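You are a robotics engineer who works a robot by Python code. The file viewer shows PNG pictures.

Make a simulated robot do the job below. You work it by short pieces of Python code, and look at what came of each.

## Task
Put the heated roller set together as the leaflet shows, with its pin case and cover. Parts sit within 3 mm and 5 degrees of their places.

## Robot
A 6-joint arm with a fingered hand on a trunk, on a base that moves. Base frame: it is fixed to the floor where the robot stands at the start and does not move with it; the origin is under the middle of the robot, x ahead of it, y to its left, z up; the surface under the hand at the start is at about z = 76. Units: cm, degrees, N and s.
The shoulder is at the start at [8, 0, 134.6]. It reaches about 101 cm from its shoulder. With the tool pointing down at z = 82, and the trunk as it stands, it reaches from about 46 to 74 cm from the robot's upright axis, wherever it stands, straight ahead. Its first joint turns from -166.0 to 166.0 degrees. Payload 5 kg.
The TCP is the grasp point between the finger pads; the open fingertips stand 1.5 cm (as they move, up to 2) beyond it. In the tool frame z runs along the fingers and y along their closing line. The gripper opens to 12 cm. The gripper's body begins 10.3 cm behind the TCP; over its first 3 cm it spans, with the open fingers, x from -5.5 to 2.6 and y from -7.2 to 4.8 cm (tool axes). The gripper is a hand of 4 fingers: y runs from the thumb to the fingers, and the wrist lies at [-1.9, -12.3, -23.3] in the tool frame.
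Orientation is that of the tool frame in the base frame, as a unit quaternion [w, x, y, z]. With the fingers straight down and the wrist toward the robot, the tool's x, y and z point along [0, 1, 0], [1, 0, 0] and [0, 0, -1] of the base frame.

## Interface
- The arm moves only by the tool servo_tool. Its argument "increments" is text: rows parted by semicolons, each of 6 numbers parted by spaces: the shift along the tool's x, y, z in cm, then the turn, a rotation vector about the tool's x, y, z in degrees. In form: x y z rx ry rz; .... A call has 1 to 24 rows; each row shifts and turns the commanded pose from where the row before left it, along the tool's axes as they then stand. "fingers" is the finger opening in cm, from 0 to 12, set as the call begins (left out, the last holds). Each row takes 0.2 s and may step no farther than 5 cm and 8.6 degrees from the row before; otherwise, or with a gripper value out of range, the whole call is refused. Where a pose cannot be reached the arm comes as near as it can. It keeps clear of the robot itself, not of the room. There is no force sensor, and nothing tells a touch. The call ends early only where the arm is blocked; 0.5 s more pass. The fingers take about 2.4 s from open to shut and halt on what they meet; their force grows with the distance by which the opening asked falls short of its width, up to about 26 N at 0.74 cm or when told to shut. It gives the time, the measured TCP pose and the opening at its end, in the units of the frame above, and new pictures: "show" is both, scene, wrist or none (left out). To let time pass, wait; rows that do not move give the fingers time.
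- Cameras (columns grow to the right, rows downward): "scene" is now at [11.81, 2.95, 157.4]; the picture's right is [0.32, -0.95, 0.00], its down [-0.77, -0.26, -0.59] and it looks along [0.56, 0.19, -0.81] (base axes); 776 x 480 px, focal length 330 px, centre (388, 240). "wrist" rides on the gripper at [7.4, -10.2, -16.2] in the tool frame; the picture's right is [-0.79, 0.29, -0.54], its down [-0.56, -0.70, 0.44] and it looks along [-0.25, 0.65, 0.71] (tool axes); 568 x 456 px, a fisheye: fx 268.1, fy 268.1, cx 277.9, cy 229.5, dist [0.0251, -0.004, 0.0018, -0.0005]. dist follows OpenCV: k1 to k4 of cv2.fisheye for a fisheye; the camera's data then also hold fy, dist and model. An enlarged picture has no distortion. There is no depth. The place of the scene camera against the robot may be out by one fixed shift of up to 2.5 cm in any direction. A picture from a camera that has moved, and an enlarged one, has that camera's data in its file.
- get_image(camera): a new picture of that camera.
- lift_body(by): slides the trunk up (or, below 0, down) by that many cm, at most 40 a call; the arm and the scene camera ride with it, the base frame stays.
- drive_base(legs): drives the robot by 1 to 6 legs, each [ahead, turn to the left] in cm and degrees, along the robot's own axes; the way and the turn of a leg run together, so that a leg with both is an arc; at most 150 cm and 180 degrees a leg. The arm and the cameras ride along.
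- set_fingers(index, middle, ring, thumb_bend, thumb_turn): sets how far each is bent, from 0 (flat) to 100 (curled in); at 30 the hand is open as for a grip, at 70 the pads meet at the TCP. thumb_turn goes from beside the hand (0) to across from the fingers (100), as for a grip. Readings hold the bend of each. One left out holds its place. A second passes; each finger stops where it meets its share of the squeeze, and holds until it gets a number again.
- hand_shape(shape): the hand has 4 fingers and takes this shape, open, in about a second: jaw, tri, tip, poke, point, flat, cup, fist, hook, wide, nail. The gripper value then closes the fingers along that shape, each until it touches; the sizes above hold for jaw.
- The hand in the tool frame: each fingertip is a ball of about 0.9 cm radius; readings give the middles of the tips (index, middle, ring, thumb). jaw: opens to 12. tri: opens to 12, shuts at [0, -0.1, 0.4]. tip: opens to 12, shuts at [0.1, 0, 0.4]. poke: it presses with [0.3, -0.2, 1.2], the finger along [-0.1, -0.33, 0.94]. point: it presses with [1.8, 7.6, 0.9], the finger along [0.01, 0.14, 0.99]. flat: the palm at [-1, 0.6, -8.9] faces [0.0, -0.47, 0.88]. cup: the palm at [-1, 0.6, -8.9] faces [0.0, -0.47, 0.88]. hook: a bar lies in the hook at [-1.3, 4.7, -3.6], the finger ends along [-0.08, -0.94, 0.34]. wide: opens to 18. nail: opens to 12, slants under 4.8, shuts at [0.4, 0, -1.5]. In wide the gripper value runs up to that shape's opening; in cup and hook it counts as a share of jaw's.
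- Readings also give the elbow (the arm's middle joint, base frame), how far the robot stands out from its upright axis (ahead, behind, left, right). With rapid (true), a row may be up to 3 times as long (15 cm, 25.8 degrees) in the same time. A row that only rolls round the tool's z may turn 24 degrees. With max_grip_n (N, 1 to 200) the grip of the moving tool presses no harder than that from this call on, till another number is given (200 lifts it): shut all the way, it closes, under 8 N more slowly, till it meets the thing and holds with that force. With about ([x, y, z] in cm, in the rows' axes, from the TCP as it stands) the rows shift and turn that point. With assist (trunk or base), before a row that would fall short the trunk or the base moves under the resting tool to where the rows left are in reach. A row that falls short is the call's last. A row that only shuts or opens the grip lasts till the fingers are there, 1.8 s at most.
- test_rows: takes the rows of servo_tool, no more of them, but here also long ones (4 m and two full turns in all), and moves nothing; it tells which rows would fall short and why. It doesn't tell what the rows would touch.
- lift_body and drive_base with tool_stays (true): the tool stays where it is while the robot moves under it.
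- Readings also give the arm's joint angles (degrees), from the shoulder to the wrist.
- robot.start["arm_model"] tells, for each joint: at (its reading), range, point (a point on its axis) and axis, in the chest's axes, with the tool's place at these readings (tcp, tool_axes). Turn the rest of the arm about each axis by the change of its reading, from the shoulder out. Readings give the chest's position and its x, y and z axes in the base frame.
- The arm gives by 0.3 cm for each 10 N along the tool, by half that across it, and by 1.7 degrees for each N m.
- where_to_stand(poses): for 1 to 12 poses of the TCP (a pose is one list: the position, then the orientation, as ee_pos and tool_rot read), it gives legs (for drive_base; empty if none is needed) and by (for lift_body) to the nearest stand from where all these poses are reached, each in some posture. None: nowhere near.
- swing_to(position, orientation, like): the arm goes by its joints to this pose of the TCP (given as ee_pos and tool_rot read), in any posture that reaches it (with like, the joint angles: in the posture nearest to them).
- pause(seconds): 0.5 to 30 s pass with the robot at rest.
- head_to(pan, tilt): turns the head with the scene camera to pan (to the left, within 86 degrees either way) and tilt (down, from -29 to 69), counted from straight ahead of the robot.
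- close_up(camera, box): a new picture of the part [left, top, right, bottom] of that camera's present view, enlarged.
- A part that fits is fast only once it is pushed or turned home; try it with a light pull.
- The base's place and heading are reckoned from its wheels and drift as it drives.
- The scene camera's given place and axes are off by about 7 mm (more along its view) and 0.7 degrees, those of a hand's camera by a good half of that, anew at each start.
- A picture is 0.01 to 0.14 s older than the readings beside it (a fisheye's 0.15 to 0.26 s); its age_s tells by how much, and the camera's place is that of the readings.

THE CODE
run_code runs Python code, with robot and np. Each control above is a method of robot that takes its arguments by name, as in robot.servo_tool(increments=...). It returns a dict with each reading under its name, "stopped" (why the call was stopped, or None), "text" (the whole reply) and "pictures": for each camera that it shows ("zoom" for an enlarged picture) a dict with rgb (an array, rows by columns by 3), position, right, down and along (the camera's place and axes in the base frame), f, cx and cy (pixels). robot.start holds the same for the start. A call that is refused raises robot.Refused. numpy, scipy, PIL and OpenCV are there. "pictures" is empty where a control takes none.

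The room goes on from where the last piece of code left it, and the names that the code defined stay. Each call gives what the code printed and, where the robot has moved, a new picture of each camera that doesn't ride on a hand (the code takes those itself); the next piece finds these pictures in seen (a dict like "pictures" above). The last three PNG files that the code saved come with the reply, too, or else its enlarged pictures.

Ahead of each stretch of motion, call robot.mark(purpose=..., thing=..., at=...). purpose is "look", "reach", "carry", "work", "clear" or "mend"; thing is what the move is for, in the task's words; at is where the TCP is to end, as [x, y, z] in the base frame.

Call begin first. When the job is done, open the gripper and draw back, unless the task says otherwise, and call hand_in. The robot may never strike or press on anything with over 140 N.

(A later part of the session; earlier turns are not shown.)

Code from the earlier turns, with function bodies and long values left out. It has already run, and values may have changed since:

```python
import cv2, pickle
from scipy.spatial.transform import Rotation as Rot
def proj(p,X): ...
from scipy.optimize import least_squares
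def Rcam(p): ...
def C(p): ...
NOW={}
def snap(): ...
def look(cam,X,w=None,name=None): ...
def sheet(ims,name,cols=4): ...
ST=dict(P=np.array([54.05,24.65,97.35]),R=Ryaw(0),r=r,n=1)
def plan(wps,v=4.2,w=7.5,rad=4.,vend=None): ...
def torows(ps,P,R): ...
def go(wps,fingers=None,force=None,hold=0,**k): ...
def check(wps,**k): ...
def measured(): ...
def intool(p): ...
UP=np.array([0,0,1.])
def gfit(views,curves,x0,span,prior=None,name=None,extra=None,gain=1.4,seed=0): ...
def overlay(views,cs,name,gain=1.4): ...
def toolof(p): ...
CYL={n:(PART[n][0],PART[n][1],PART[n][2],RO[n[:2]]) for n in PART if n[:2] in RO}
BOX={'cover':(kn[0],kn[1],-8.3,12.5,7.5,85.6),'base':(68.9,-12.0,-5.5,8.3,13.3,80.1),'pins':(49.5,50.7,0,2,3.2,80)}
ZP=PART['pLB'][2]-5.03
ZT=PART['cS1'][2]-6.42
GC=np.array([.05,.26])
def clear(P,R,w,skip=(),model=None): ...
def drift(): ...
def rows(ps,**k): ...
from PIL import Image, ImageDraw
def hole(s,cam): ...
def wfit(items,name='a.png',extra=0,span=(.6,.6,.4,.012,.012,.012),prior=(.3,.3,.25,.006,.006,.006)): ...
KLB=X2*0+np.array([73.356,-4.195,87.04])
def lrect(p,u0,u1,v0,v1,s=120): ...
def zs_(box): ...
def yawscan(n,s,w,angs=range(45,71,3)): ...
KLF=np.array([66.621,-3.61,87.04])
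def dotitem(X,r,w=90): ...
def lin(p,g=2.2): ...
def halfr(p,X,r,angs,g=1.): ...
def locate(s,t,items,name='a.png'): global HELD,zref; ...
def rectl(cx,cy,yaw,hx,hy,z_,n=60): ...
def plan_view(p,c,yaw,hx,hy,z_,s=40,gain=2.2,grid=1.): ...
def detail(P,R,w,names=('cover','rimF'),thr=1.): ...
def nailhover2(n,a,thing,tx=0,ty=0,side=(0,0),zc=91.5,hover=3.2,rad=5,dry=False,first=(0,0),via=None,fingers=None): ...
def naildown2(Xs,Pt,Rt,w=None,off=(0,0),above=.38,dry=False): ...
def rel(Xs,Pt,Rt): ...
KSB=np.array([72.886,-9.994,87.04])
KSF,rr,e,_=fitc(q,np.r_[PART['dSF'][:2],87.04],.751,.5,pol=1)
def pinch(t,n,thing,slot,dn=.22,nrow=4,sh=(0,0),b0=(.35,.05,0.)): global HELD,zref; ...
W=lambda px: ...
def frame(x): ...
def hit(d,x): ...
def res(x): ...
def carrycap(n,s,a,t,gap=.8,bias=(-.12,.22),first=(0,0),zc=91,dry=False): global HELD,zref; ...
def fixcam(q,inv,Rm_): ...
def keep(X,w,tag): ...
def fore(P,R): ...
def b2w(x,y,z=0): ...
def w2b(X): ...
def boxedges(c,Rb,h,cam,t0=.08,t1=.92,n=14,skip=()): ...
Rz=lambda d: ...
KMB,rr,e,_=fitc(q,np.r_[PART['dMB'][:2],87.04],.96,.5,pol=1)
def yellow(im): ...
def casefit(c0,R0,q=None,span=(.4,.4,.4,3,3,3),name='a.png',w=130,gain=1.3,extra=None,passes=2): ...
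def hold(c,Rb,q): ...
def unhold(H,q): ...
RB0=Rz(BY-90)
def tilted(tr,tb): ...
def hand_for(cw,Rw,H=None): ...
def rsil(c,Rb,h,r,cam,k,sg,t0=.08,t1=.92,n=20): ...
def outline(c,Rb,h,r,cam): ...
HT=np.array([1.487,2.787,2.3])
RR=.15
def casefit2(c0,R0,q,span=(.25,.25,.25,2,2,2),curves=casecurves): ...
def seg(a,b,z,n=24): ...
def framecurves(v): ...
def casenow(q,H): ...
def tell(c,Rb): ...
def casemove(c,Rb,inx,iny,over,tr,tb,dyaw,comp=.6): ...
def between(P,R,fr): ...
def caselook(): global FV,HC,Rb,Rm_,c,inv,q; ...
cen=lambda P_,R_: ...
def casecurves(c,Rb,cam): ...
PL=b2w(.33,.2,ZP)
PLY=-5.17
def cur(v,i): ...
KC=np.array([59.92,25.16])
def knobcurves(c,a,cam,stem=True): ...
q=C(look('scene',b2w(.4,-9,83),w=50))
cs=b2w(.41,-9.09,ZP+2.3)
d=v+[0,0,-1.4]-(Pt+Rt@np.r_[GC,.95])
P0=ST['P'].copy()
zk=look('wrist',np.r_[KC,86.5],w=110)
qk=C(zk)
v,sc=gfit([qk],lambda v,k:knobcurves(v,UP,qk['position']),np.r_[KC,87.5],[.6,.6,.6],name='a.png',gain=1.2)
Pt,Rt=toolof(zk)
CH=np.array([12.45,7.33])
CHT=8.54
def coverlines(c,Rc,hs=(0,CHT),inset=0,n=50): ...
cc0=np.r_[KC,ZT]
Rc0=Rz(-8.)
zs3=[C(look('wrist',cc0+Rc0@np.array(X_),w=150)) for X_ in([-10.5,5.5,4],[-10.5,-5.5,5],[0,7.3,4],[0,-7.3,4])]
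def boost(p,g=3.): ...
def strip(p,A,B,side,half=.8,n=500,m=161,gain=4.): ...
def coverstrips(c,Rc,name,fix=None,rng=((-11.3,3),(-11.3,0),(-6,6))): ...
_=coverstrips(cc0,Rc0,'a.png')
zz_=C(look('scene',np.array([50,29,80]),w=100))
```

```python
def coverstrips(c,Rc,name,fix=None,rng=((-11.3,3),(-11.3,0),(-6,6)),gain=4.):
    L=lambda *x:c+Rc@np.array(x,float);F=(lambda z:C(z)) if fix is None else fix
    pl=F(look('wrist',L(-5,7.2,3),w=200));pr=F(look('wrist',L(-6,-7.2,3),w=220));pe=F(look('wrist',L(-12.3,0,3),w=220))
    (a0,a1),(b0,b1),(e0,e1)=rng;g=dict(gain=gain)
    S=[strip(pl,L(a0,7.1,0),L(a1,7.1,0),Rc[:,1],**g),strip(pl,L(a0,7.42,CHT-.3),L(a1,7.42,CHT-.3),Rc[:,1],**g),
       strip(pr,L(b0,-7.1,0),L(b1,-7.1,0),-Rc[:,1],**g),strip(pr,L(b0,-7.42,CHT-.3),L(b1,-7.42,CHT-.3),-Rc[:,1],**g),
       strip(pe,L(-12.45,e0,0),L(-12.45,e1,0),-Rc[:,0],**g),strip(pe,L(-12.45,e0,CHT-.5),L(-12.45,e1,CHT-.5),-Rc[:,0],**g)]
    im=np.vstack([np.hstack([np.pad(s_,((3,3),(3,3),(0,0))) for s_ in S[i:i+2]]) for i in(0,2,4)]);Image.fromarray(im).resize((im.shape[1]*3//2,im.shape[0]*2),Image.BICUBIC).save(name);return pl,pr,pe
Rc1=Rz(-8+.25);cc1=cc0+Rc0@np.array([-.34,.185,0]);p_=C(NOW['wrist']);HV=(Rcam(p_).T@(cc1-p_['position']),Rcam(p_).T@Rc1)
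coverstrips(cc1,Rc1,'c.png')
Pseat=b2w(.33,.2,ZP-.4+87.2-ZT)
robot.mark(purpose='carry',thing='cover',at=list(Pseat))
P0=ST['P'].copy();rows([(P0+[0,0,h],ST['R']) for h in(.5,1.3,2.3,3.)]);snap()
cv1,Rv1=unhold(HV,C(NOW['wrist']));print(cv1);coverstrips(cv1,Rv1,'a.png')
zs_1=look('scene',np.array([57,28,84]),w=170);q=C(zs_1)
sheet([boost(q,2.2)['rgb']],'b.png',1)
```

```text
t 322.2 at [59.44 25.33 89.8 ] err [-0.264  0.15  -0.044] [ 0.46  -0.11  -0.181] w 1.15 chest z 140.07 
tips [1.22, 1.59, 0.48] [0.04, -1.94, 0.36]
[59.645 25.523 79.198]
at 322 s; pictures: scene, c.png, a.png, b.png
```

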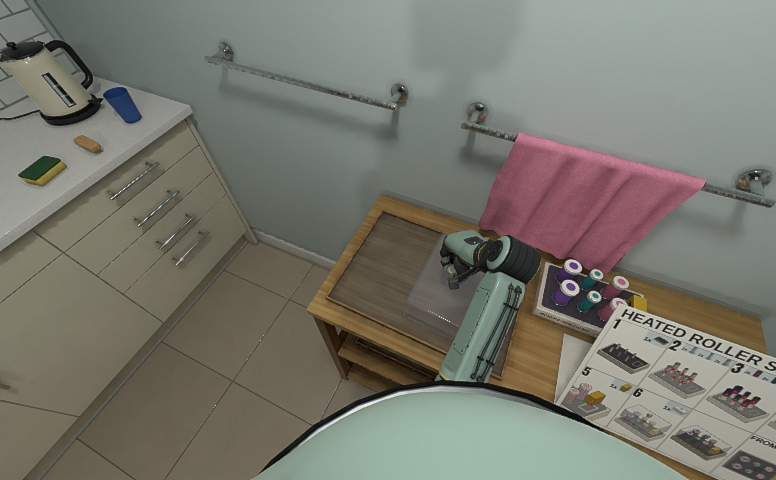

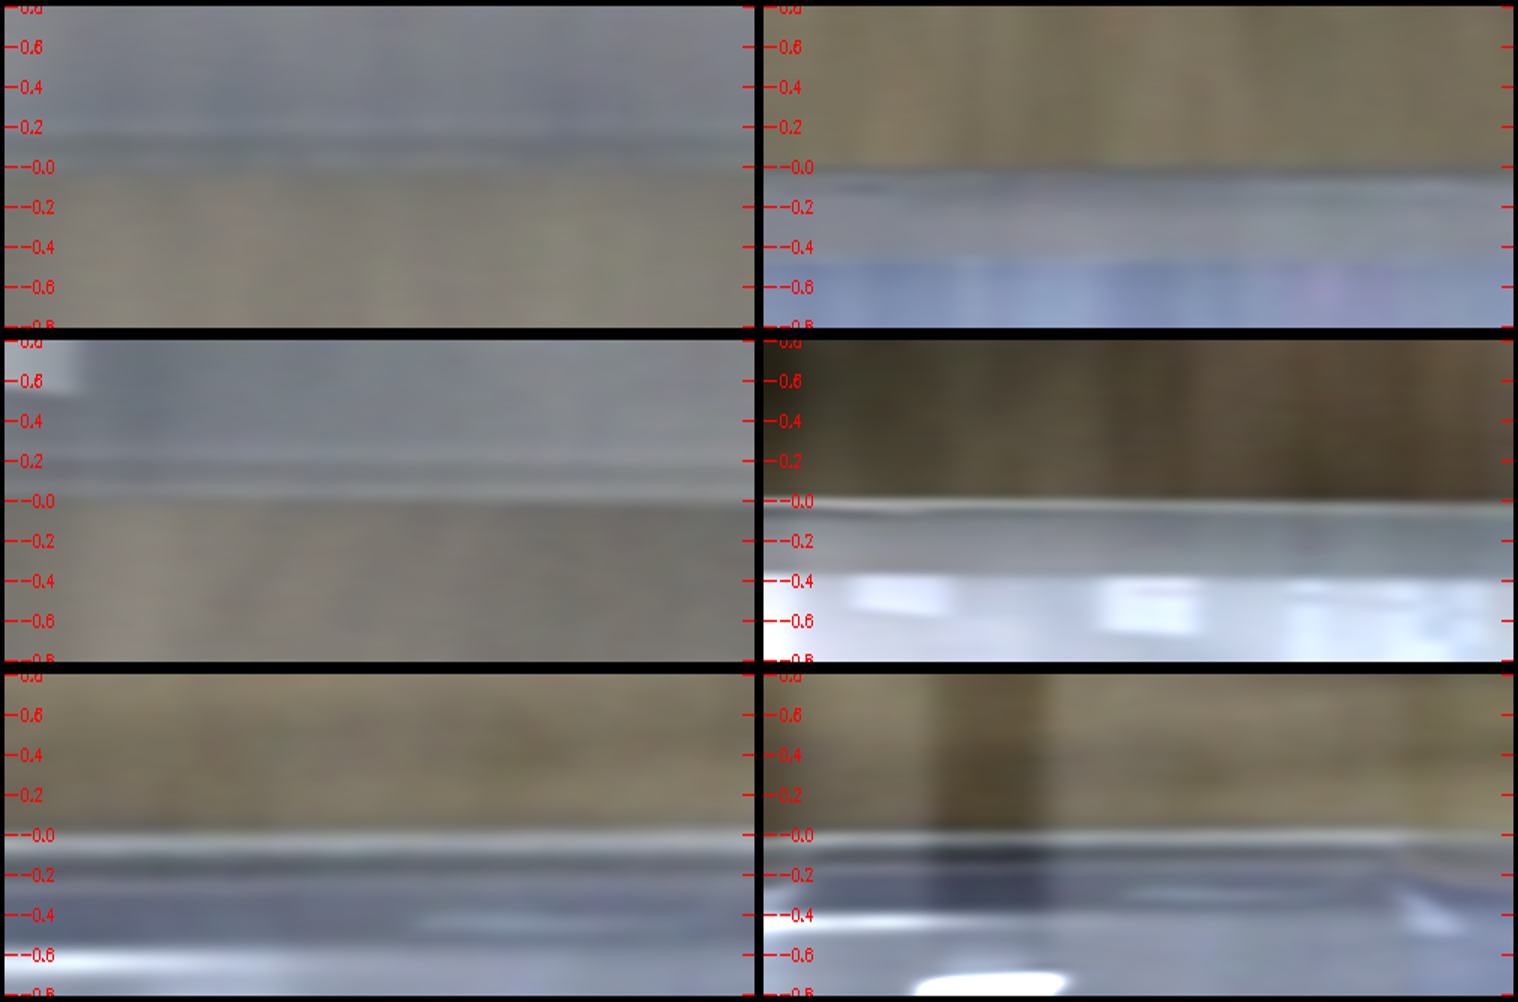

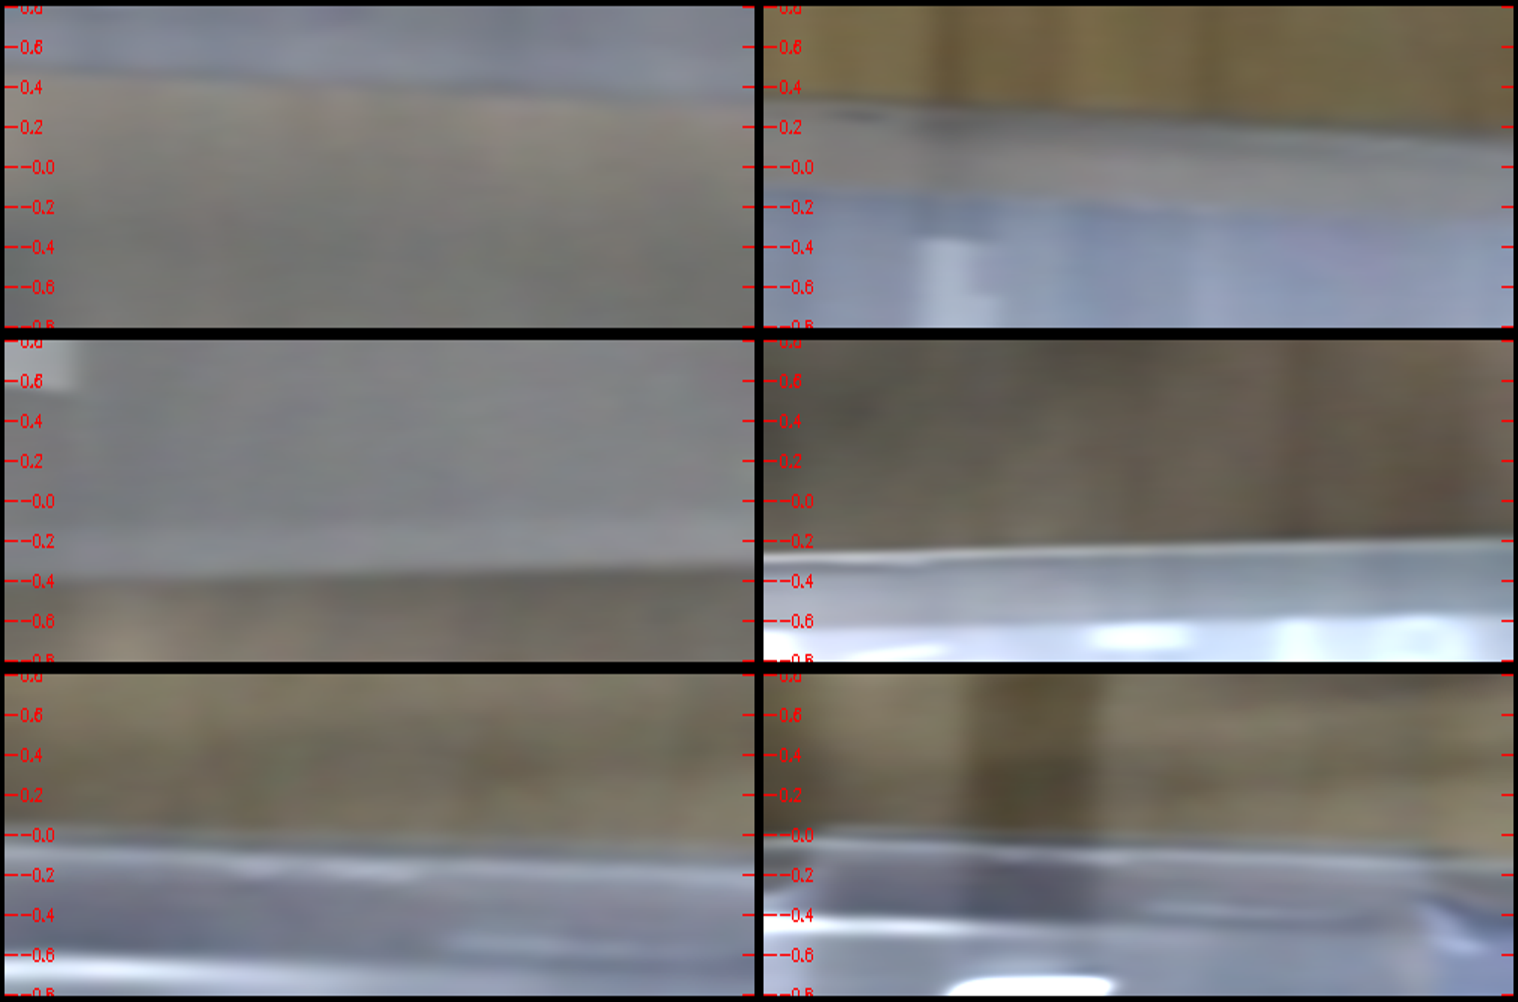

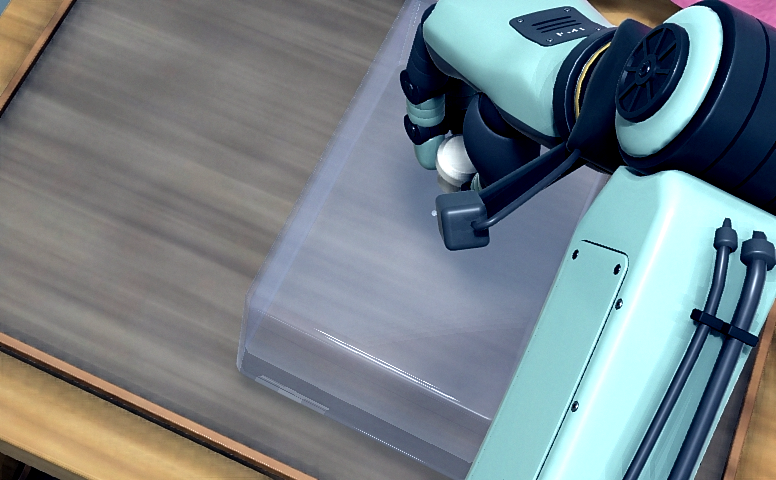

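```python
def coversolve(c,Rc,cam,rd,rng=((-11.3,3),(-11.3,0),(-6,6)),sig=(.3,.3,.12,1,1,1.5)):
    """rd: per strip, the offsets read at its two ends (None to leave out)"""
    (a0,a1),(b0,b1),(e0,e1)=rng;zt=CHT-.3
    LN=[((a0,7.1,0),(a1,7.1,0),(0,1,0)),((a0,7.42,zt),(a1,7.42,zt),(0,1,0)),((b0,-7.1,0),(b1,-7.1,0),(0,-1,0)),((b0,-7.42,zt),(b1,-7.42,zt),(0,-1,0)),
        ((-12.45,e0,0),(-12.45,e1,0),(-1,0,0)),((-12.45,e0,CHT-.5),(-12.45,e1,CHT-.5),(-1,0,0))]
    top=np.array([0,0,CHT+1.5])
    def pose(v): R2=Rc@Rot.from_rotvec(np.radians(v[3:])).as_matrix();return c+Rc@(top+v[:3])-R2@top,R2
    def f(v):
        c2,R2=pose(v);r=list(v/np.array(sig))
        for (A,B,s_),o in zip(LN,rd):
            if o is None:continue
            A,B,s_=map(np.array,(A,B,s_));n=np.cross(c2+R2@A-cam,c2+R2@B-cam);n/=np.linalg.norm(n)
            for E,t in zip((A,B),o):r.append((c+Rc@(E+s_*t)-cam)@n/.015)
        return np.array(r)
    s=least_squares(f,np.zeros(6));print('change',s.x.round(2),'res',(s.fun[6:]*.015).round(2));return pose(s.x)
def covertell(c,Rc): print('cover',c,'tilt',np.degrees(Rc[:2,2]).round(2),'yaw %.2f'%np.degrees(np.arctan2(Rc[1,0],Rc[0,0])))
p_=C(NOW['wrist'])
cv2_,Rv2=coversolve(cv1,Rv1,p_['position'],[(.47,.33),(.35,.18),(-.41,-.32),(-.27,-.16),None,(-.02,-.14)]);covertell(cv1,Rv1);covertell(cv2_,Rv2)
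HV=(Rcam(p_).T@(cv2_-p_['position']),Rcam(p_).T@Rv2)
zk=look('wrist',cv2_+[0,0,10],w=110);qk=C(zk);kk=cv2_+Rv2@[0,0,87.5-ZT]
v,sc=gfit([qk],lambda v,k:knobcurves(v,Rv2[:,2],qk['position']),kk,[.6,.6,.6],name='a.png',gain=1.2);print('knob',v-kk,toolof(zk)[1].T@(v-toolof(zk)[0]))
zz_=C(look('scene',np.array([50,29,82]),w=110));Image.fromarray(plan_view(zz_,KC,-8.,(-14,-2),(-3,9),ZT+2.6,s=80,gain=3,grid=.5)).save('b.png')
```

```text
change [ 0.09  0.09  0.02  1.14  0.17 -0.55] res [ 0.   -0.01 -0.    0.01  0.01 -0.   -0.01  0.01 -0.    0.  ]
cover [59.645 25.523 79.198] tilt [-0.25 -0.12] yaw -7.81
cover [59.743 25.806 79.224] tilt [-0.24 -1.27] yaw -8.36
knob [ 0.107 -0.003 -0.027] [ 0.07   0.275 -0.332]
at 322 s; pictures: a.png, b.png
```

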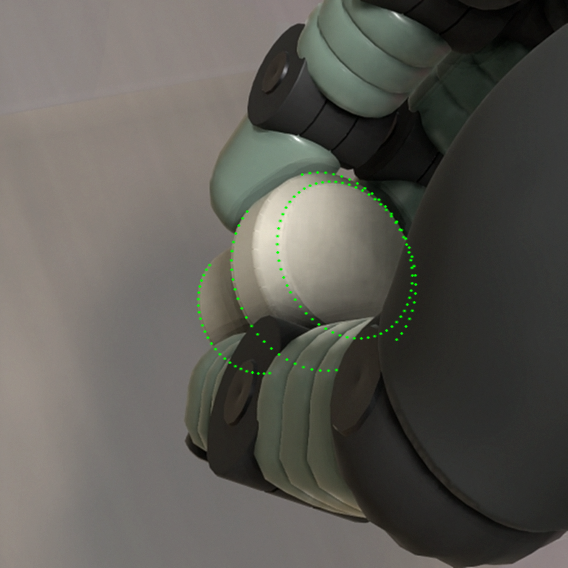

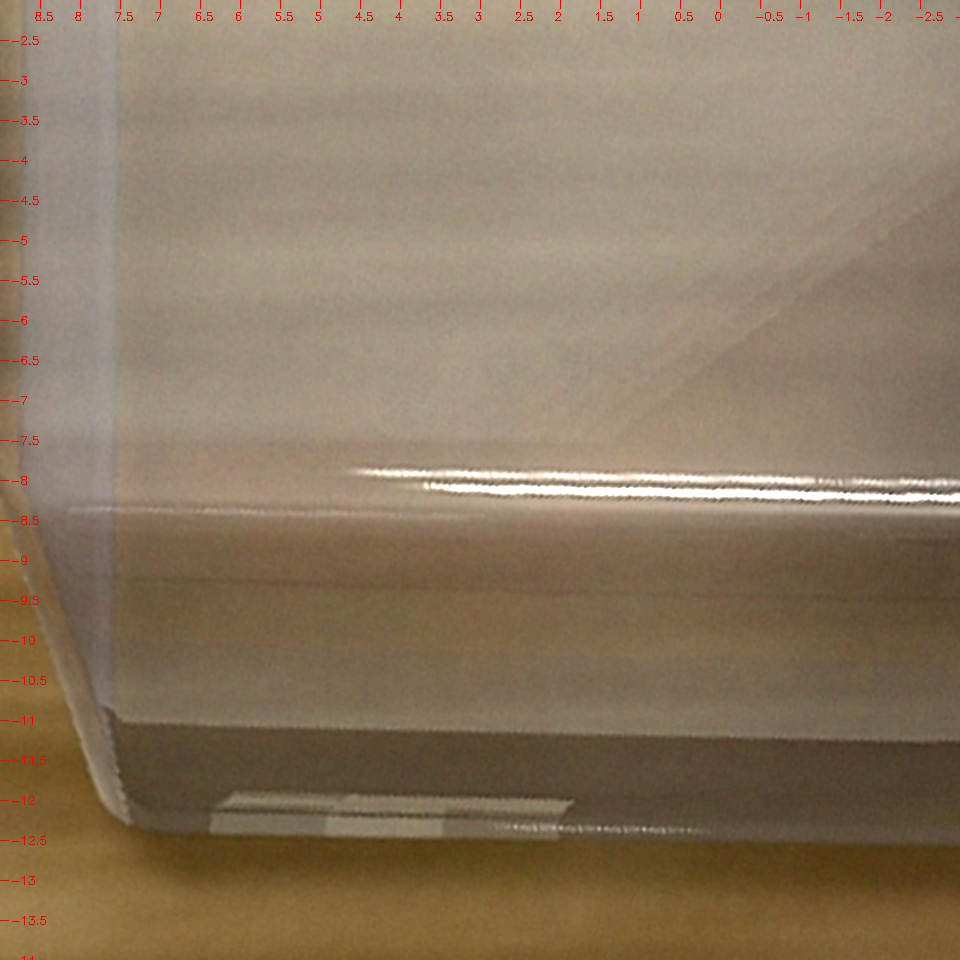

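```python
RCV=Rz(PLY-90);ZB=ZP-.4
def cover_hand(cw,Rw):
    ct,Rt_=unhold(HV,intool(NOW['wrist']));R=Rw@Rt_.T;return cw-R@ct,R
def cpose(x,y,z,f): return cover_hand(np.array([x,y,z]),Rz(-8.36+f*(PLY-90+8.36)))
bias=np.array([-.12,.2,0])
wp=[cpose(60.3,25,85,.12),cpose(65,17.5,89.4,.72),cpose(68.9,8,89.4,1),cover_hand(np.r_[PL[:2],89.4]+bias,RCV),cover_hand(np.r_[PL[:2],ZP+1.35]+bias,RCV)]
ct,Rt_=unhold(HV,intool(NOW['wrist']))
held=np.array([(*X_,.12) for S in coverlines(ct,Rt_,hs=(0,4,CHT),inset=.11,n=24) for X_ in S])
cvb=BOX.pop('cover');kn=CYL.pop('knob')
kw=dict(rad=3.5,v=3.6,w=7.)
check(wp,**kw);o=[(clear(p_,R_,1.5,('base',),held),clear(p_,R_,1.5,('base',)),(p_+R_@ct)) for p_,R_ in plan(wp,**kw)]
for (c1,k1),(c2,k2),X_ in o:print(X_.round(1),'cover %.1f %s | hand %.1f %s'%(c1,k1,c2,k2))
print(robot.test_rows(increments=torows(plan(wp,**kw)[:24],ST['P'],ST['R']))['text'])
```

```text
rows 22 ik err 0.00 leaflet 13.3 maxstep 6 [ 28.  29.   0.  83. -15. -78.  23.]
[59.9 25.4 80.6] cover 3.8 rimF | hand 16.3 towel
[60.2 25.  83.2] cover 6.1 rimF | hand 16.2 towel
[60.9 24.  85.2] cover 8.0 towel | hand 15.7 towel
[61.4 23.3 85.8] cover 6.6 towel | hand 15.1 towel
[61.9 22.5 86.5] cover 5.6 towel | hand 14.4 towel
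[62.5 21.5 87.1] cover 5.0 towel | hand 13.7 towel
[63.1 20.5 87.6] cover 4.6 towel | hand 13.1 towel
[63.8 19.5 88.2] cover 4.4 towel | hand 12.3 towel
[64.4 18.4 88.7] cover 4.4 towel | hand 11.6 towel
[65.  17.2 89. ] cover 4.6 towel | hand 11.0 towel
[66.1 14.7 89.4] cover 4.1 kLF | hand 9.7 towel
[67.3 12.  89.4] cover 2.4 kLF | hand 8.5 towel
[68.3  9.1 89.4] cover 2.1 kLB | hand 7.4 towel
[68.9  5.5 89.4] cover 2.1 kLB | hand 6.6 towel
[69.   2.  89.4] cover 2.1 kSB | hand 6.1 towel
[69.  -1.6 89.4] cover 2.1 kMF | hand 5.7 towel
[69.1 -5.2 89.4] cover 2.2 kMB | hand 5.3 towel
[69.1 -8.8 89.4] cover 2.1 towel | hand 4.8 towel
[ 69.1 -11.5  87.3] cover 1.5 kLB | hand 4.4 towel
[ 69.1 -11.6  84.3] cover 1.2 pins | hand 4.2 towel
[ 69.1 -11.6  82.3] cover 1.2 pins | hand 4.2 towel
[ 69.1 -11.6  81.4] cover 1.2 pins | hand 3.8 kSF
every row is in reach
fingertips at the last pose, as now bent (base frame): [[70.7, -12.0, 91.3], [68.8, -13.4, 91.3], [65.9, -13.0, 99.1], [67.7, -10.1, 91.4]]
at 322 s; pictures: scene
```

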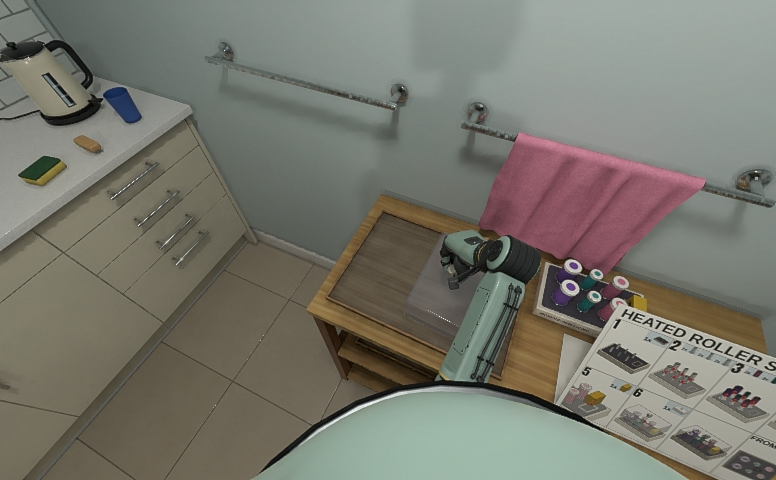

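```python
wp=wp[:3]+[cover_hand(np.r_[PL[:2]+[0,2.5],89.4]+bias,RCV),cover_hand(np.r_[PL[:2],88.4]+bias,RCV)]
go(wp,**kw);snap()
Image.fromarray(NOW['wrist']['rgb']).resize((1136,912),Image.LANCZOS).save('c.png')
cv1,Rv1=unhold(HV,C(NOW['wrist']));covertell(cv1,Rv1);coverstrips(cv1,Rv1,'a.png',gain=2.5)
z=look('scene',np.array([69,-8,88]),w=170);Image.fromarray(z['rgb']).save('b.png')
```

```text
t 326.9 at [ 68.79 -11.58  98.68] err [-0.11  -0.013 -0.44 ] [0.557 0.104 0.035] w 1.15 chest z 140.07 
cover [ 69.086 -11.635  88.04 ] tilt [ 0.21 -0.59] yaw -95.16
at 327 s; pictures: scene, c.png, a.png, b.png
```

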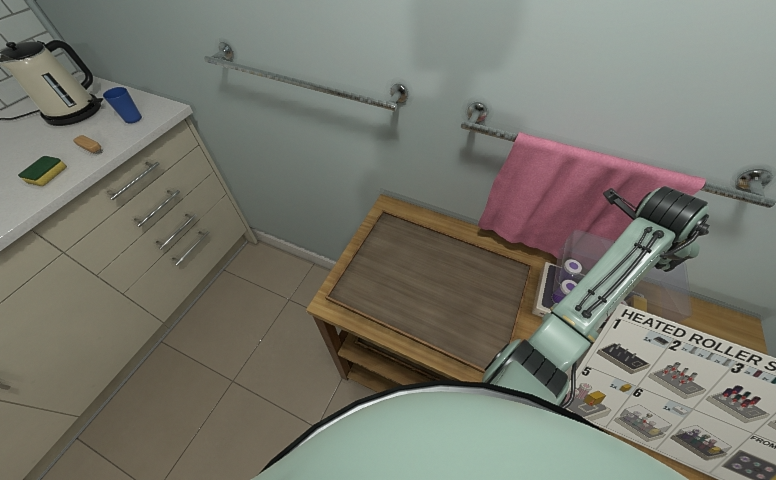

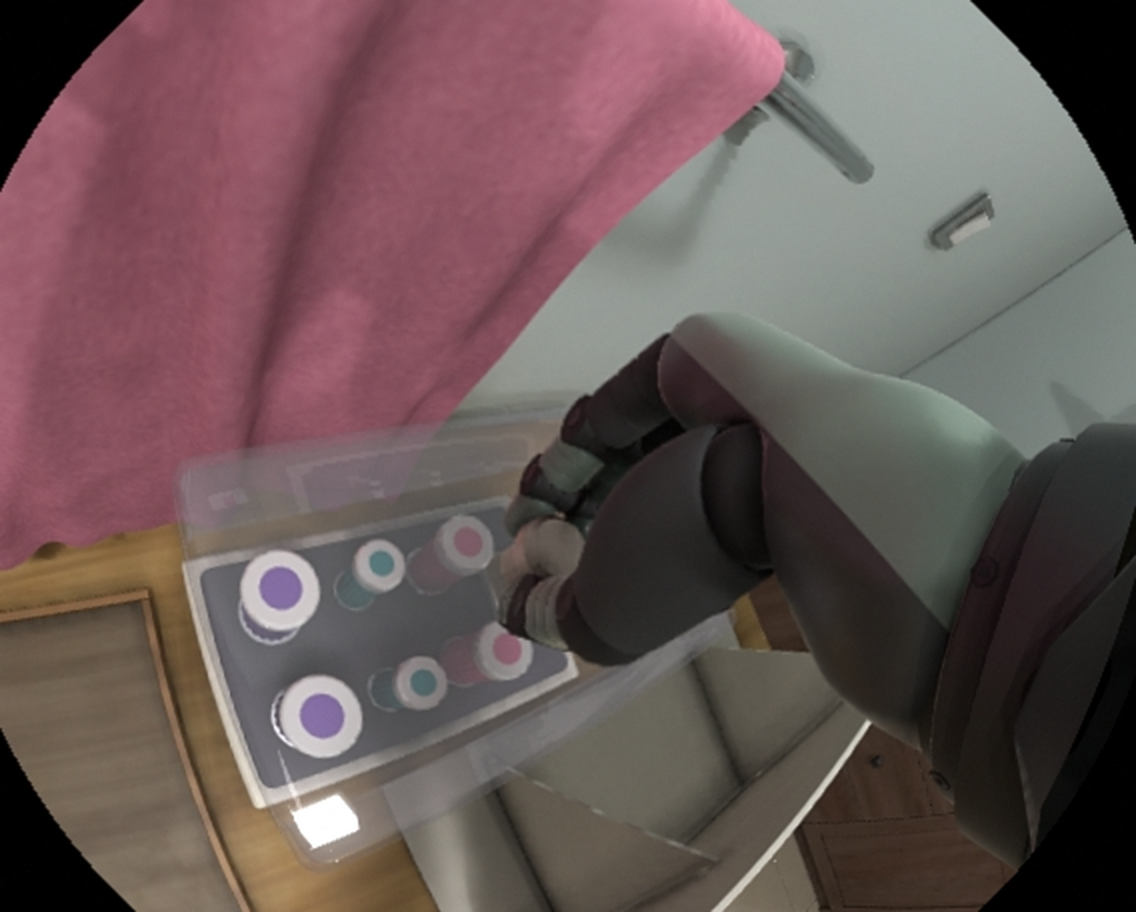

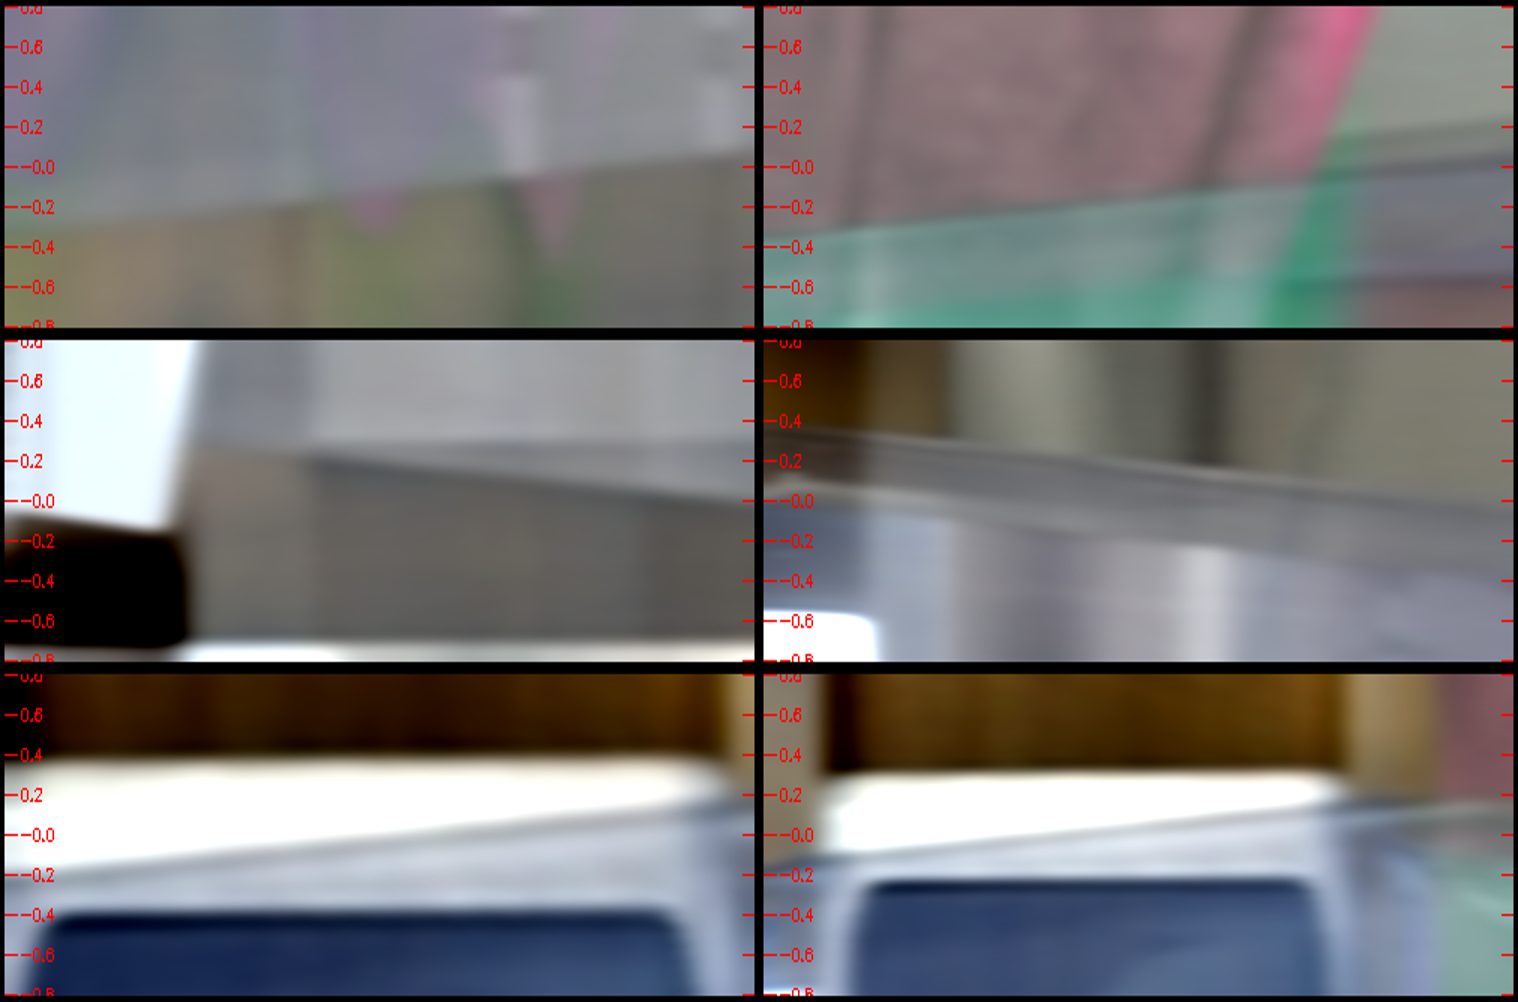

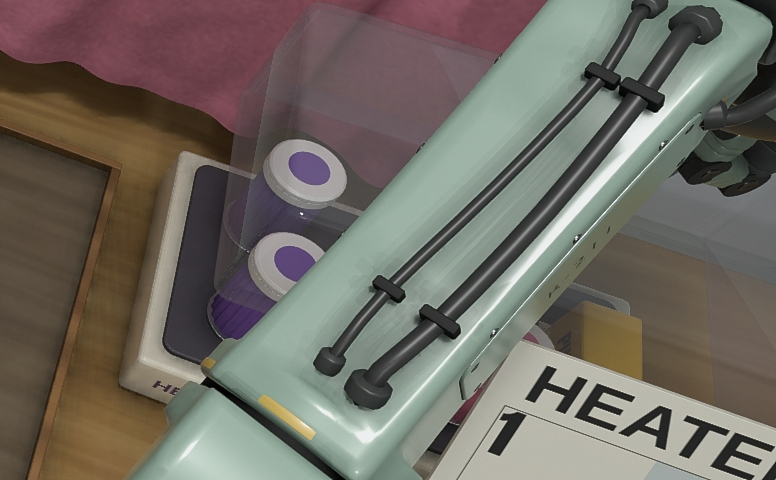

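```python
p_=C(NOW['wrist'])
cv2_,Rv2=coversolve(cv1,Rv1,p_['position'],[(-.33,.11),(-.34,.11),(.39,-.03),(.37,-.03),None,(-.16,.24)]);covertell(cv2_,Rv2)
HV=(Rcam(p_).T@(cv2_-p_['position']),Rcam(p_).T@Rv2)
def plate(a,b,z=ZP,n=30):
    M=Rz(PLY);return np.linspace(PL+M@[*a,z-ZP],PL+M@[*b,z-ZP],n)
PH=np.array([6.96,11.975])
items=[dotitem(KLB,1.143,60),dotitem(KLF,1.143,60),dotitem(KSB,.751,45),dotitem(KSF,.751,45),dotitem(KMB,.96,50),
       (PL+Rz(PLY)@[0,11,0],150,lambda c:[plate((-5.5,PH[1]),(5.5,PH[1]))])]
inv,Rm_,v_=wfit(items,name='b.png')
cw,Rw=inv(cv2_),Rm_.T@Rv2;covertell(cw,Rw);print('from the plate',Rz(PLY).T@(cw-PL))
def covermove(cw,Rw,off,z,tilt=(0,0),comp=.6):
    Rt_=Rot.from_rotvec(np.radians(tilt[0])*Rz(PLY)[:,0]+np.radians(tilt[1])*Rz(PLY)[:,1]).as_matrix()@RCV;dR=Rt_@Rw.T
    K2=np.r_[(PL+Rz(PLY)@np.r_[off,0])[:2]-drift()*comp,z];Pm=measured()[0];return ST['P']+(K2+dR@(Pm-cw)-Pm),dR@ST['R']
P,R=covermove(cw,Rw,(0,0),ZP+.55);print(P-ST['P'])
```

```text
change [-0.02  0.03 -0.03 -0.03  0.39  1.94] res [-0.01  0.    0.01 -0.    0.01 -0.01 -0.01  0.   -0.    0.  ]
cover [ 69.115 -11.548  88.013] tilt [ 0.21 -0.99] yaw -93.22
pose [-0.027  0.197  0.052] [-0.02 -0.07  0.16] 2.62
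cover [ 69.129 -11.742  87.961] tilt [ 0.27 -1.01] yaw -93.38
from the plate [-0.126  0.08   7.915]
[ 0.038  0.13  -7.371]
at 327 s; pictures: b.png
```

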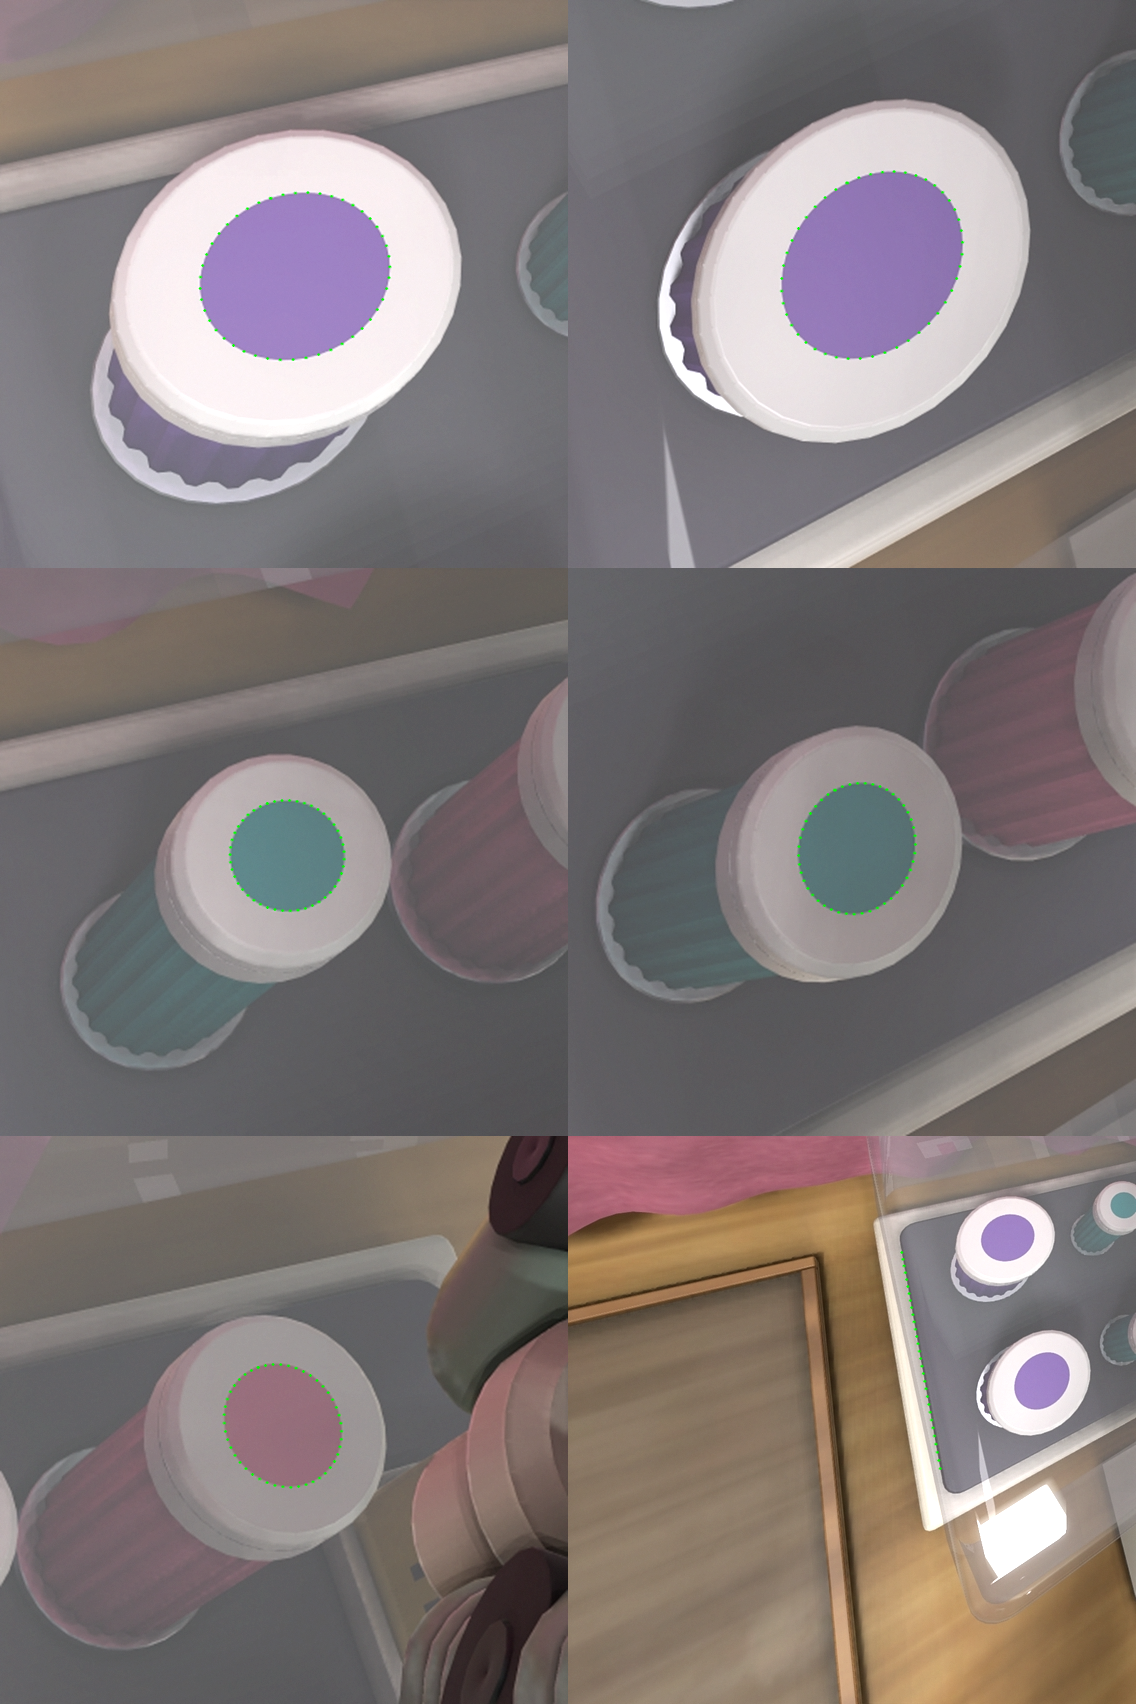

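```python
FX=lambda z:fixcam(C(z),inv,Rm_)
def platestrips(name):
    M=Rz(PLY);L=lambda x,y:PL+M@[x,y,0]
    pb=FX(look('wrist',L(7,2),w=220));pf=FX(look('wrist',L(-7,2),w=220));pe=FX(look('wrist',L(0,12),w=170))
    S=[strip(pb,L(PH[0],11),L(PH[0],-10),M[:,0],gain=2,n=1000),strip(pf,L(-PH[0],11),L(-PH[0],-10),-M[:,0],gain=2,n=1000),strip(pe,L(-6,PH[1]),L(6,PH[1]),M[:,1],gain=2,n=1000)]
    im=np.vstack([np.pad(s_,((3,3),(3,3),(0,0))) for s_ in S]);Image.fromarray(im).resize((im.shape[1]*3//2,im.shape[0]*2),Image.BICUBIC).save(name)
platestrips('c.png')
P0=ST['P'].copy();Pa=measured()[0]
go([(P0+(P-P0)*[1,1,.3],R),(P,R)],v=1.6,w=1.5,rad=1);snap();print('moved',measured()[0]-Pa)
inv,Rm_,v_=wfit(items,name=None)
cv1,Rv1=unhold(HV,FX(NOW['wrist']));covertell(cv1,Rv1);print('from the plate',Rz(PLY).T@(cv1-PL))
coverstrips(cv1,Rv1,'a.png',fix=FX,gain=2.5);platestrips('b.png')
```

```text
t 328.7 at [ 68.88 -11.51  91.34] err [-0.059 -0.073 -0.409] [0.329 0.056 0.135] w 1.14 chest z 140.07 
moved [ 0.09  0.07 -7.34]
pose [-0.145  0.155 -0.043] [ 0.12 -0.    0.16] 2.29
cover [ 69.267 -11.744  80.757] tilt [-0.19  0.41] yaw -95.24
from the plate [0.012 0.09  0.711]
at 329 s; pictures: scene, c.png, a.png, b.png
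```

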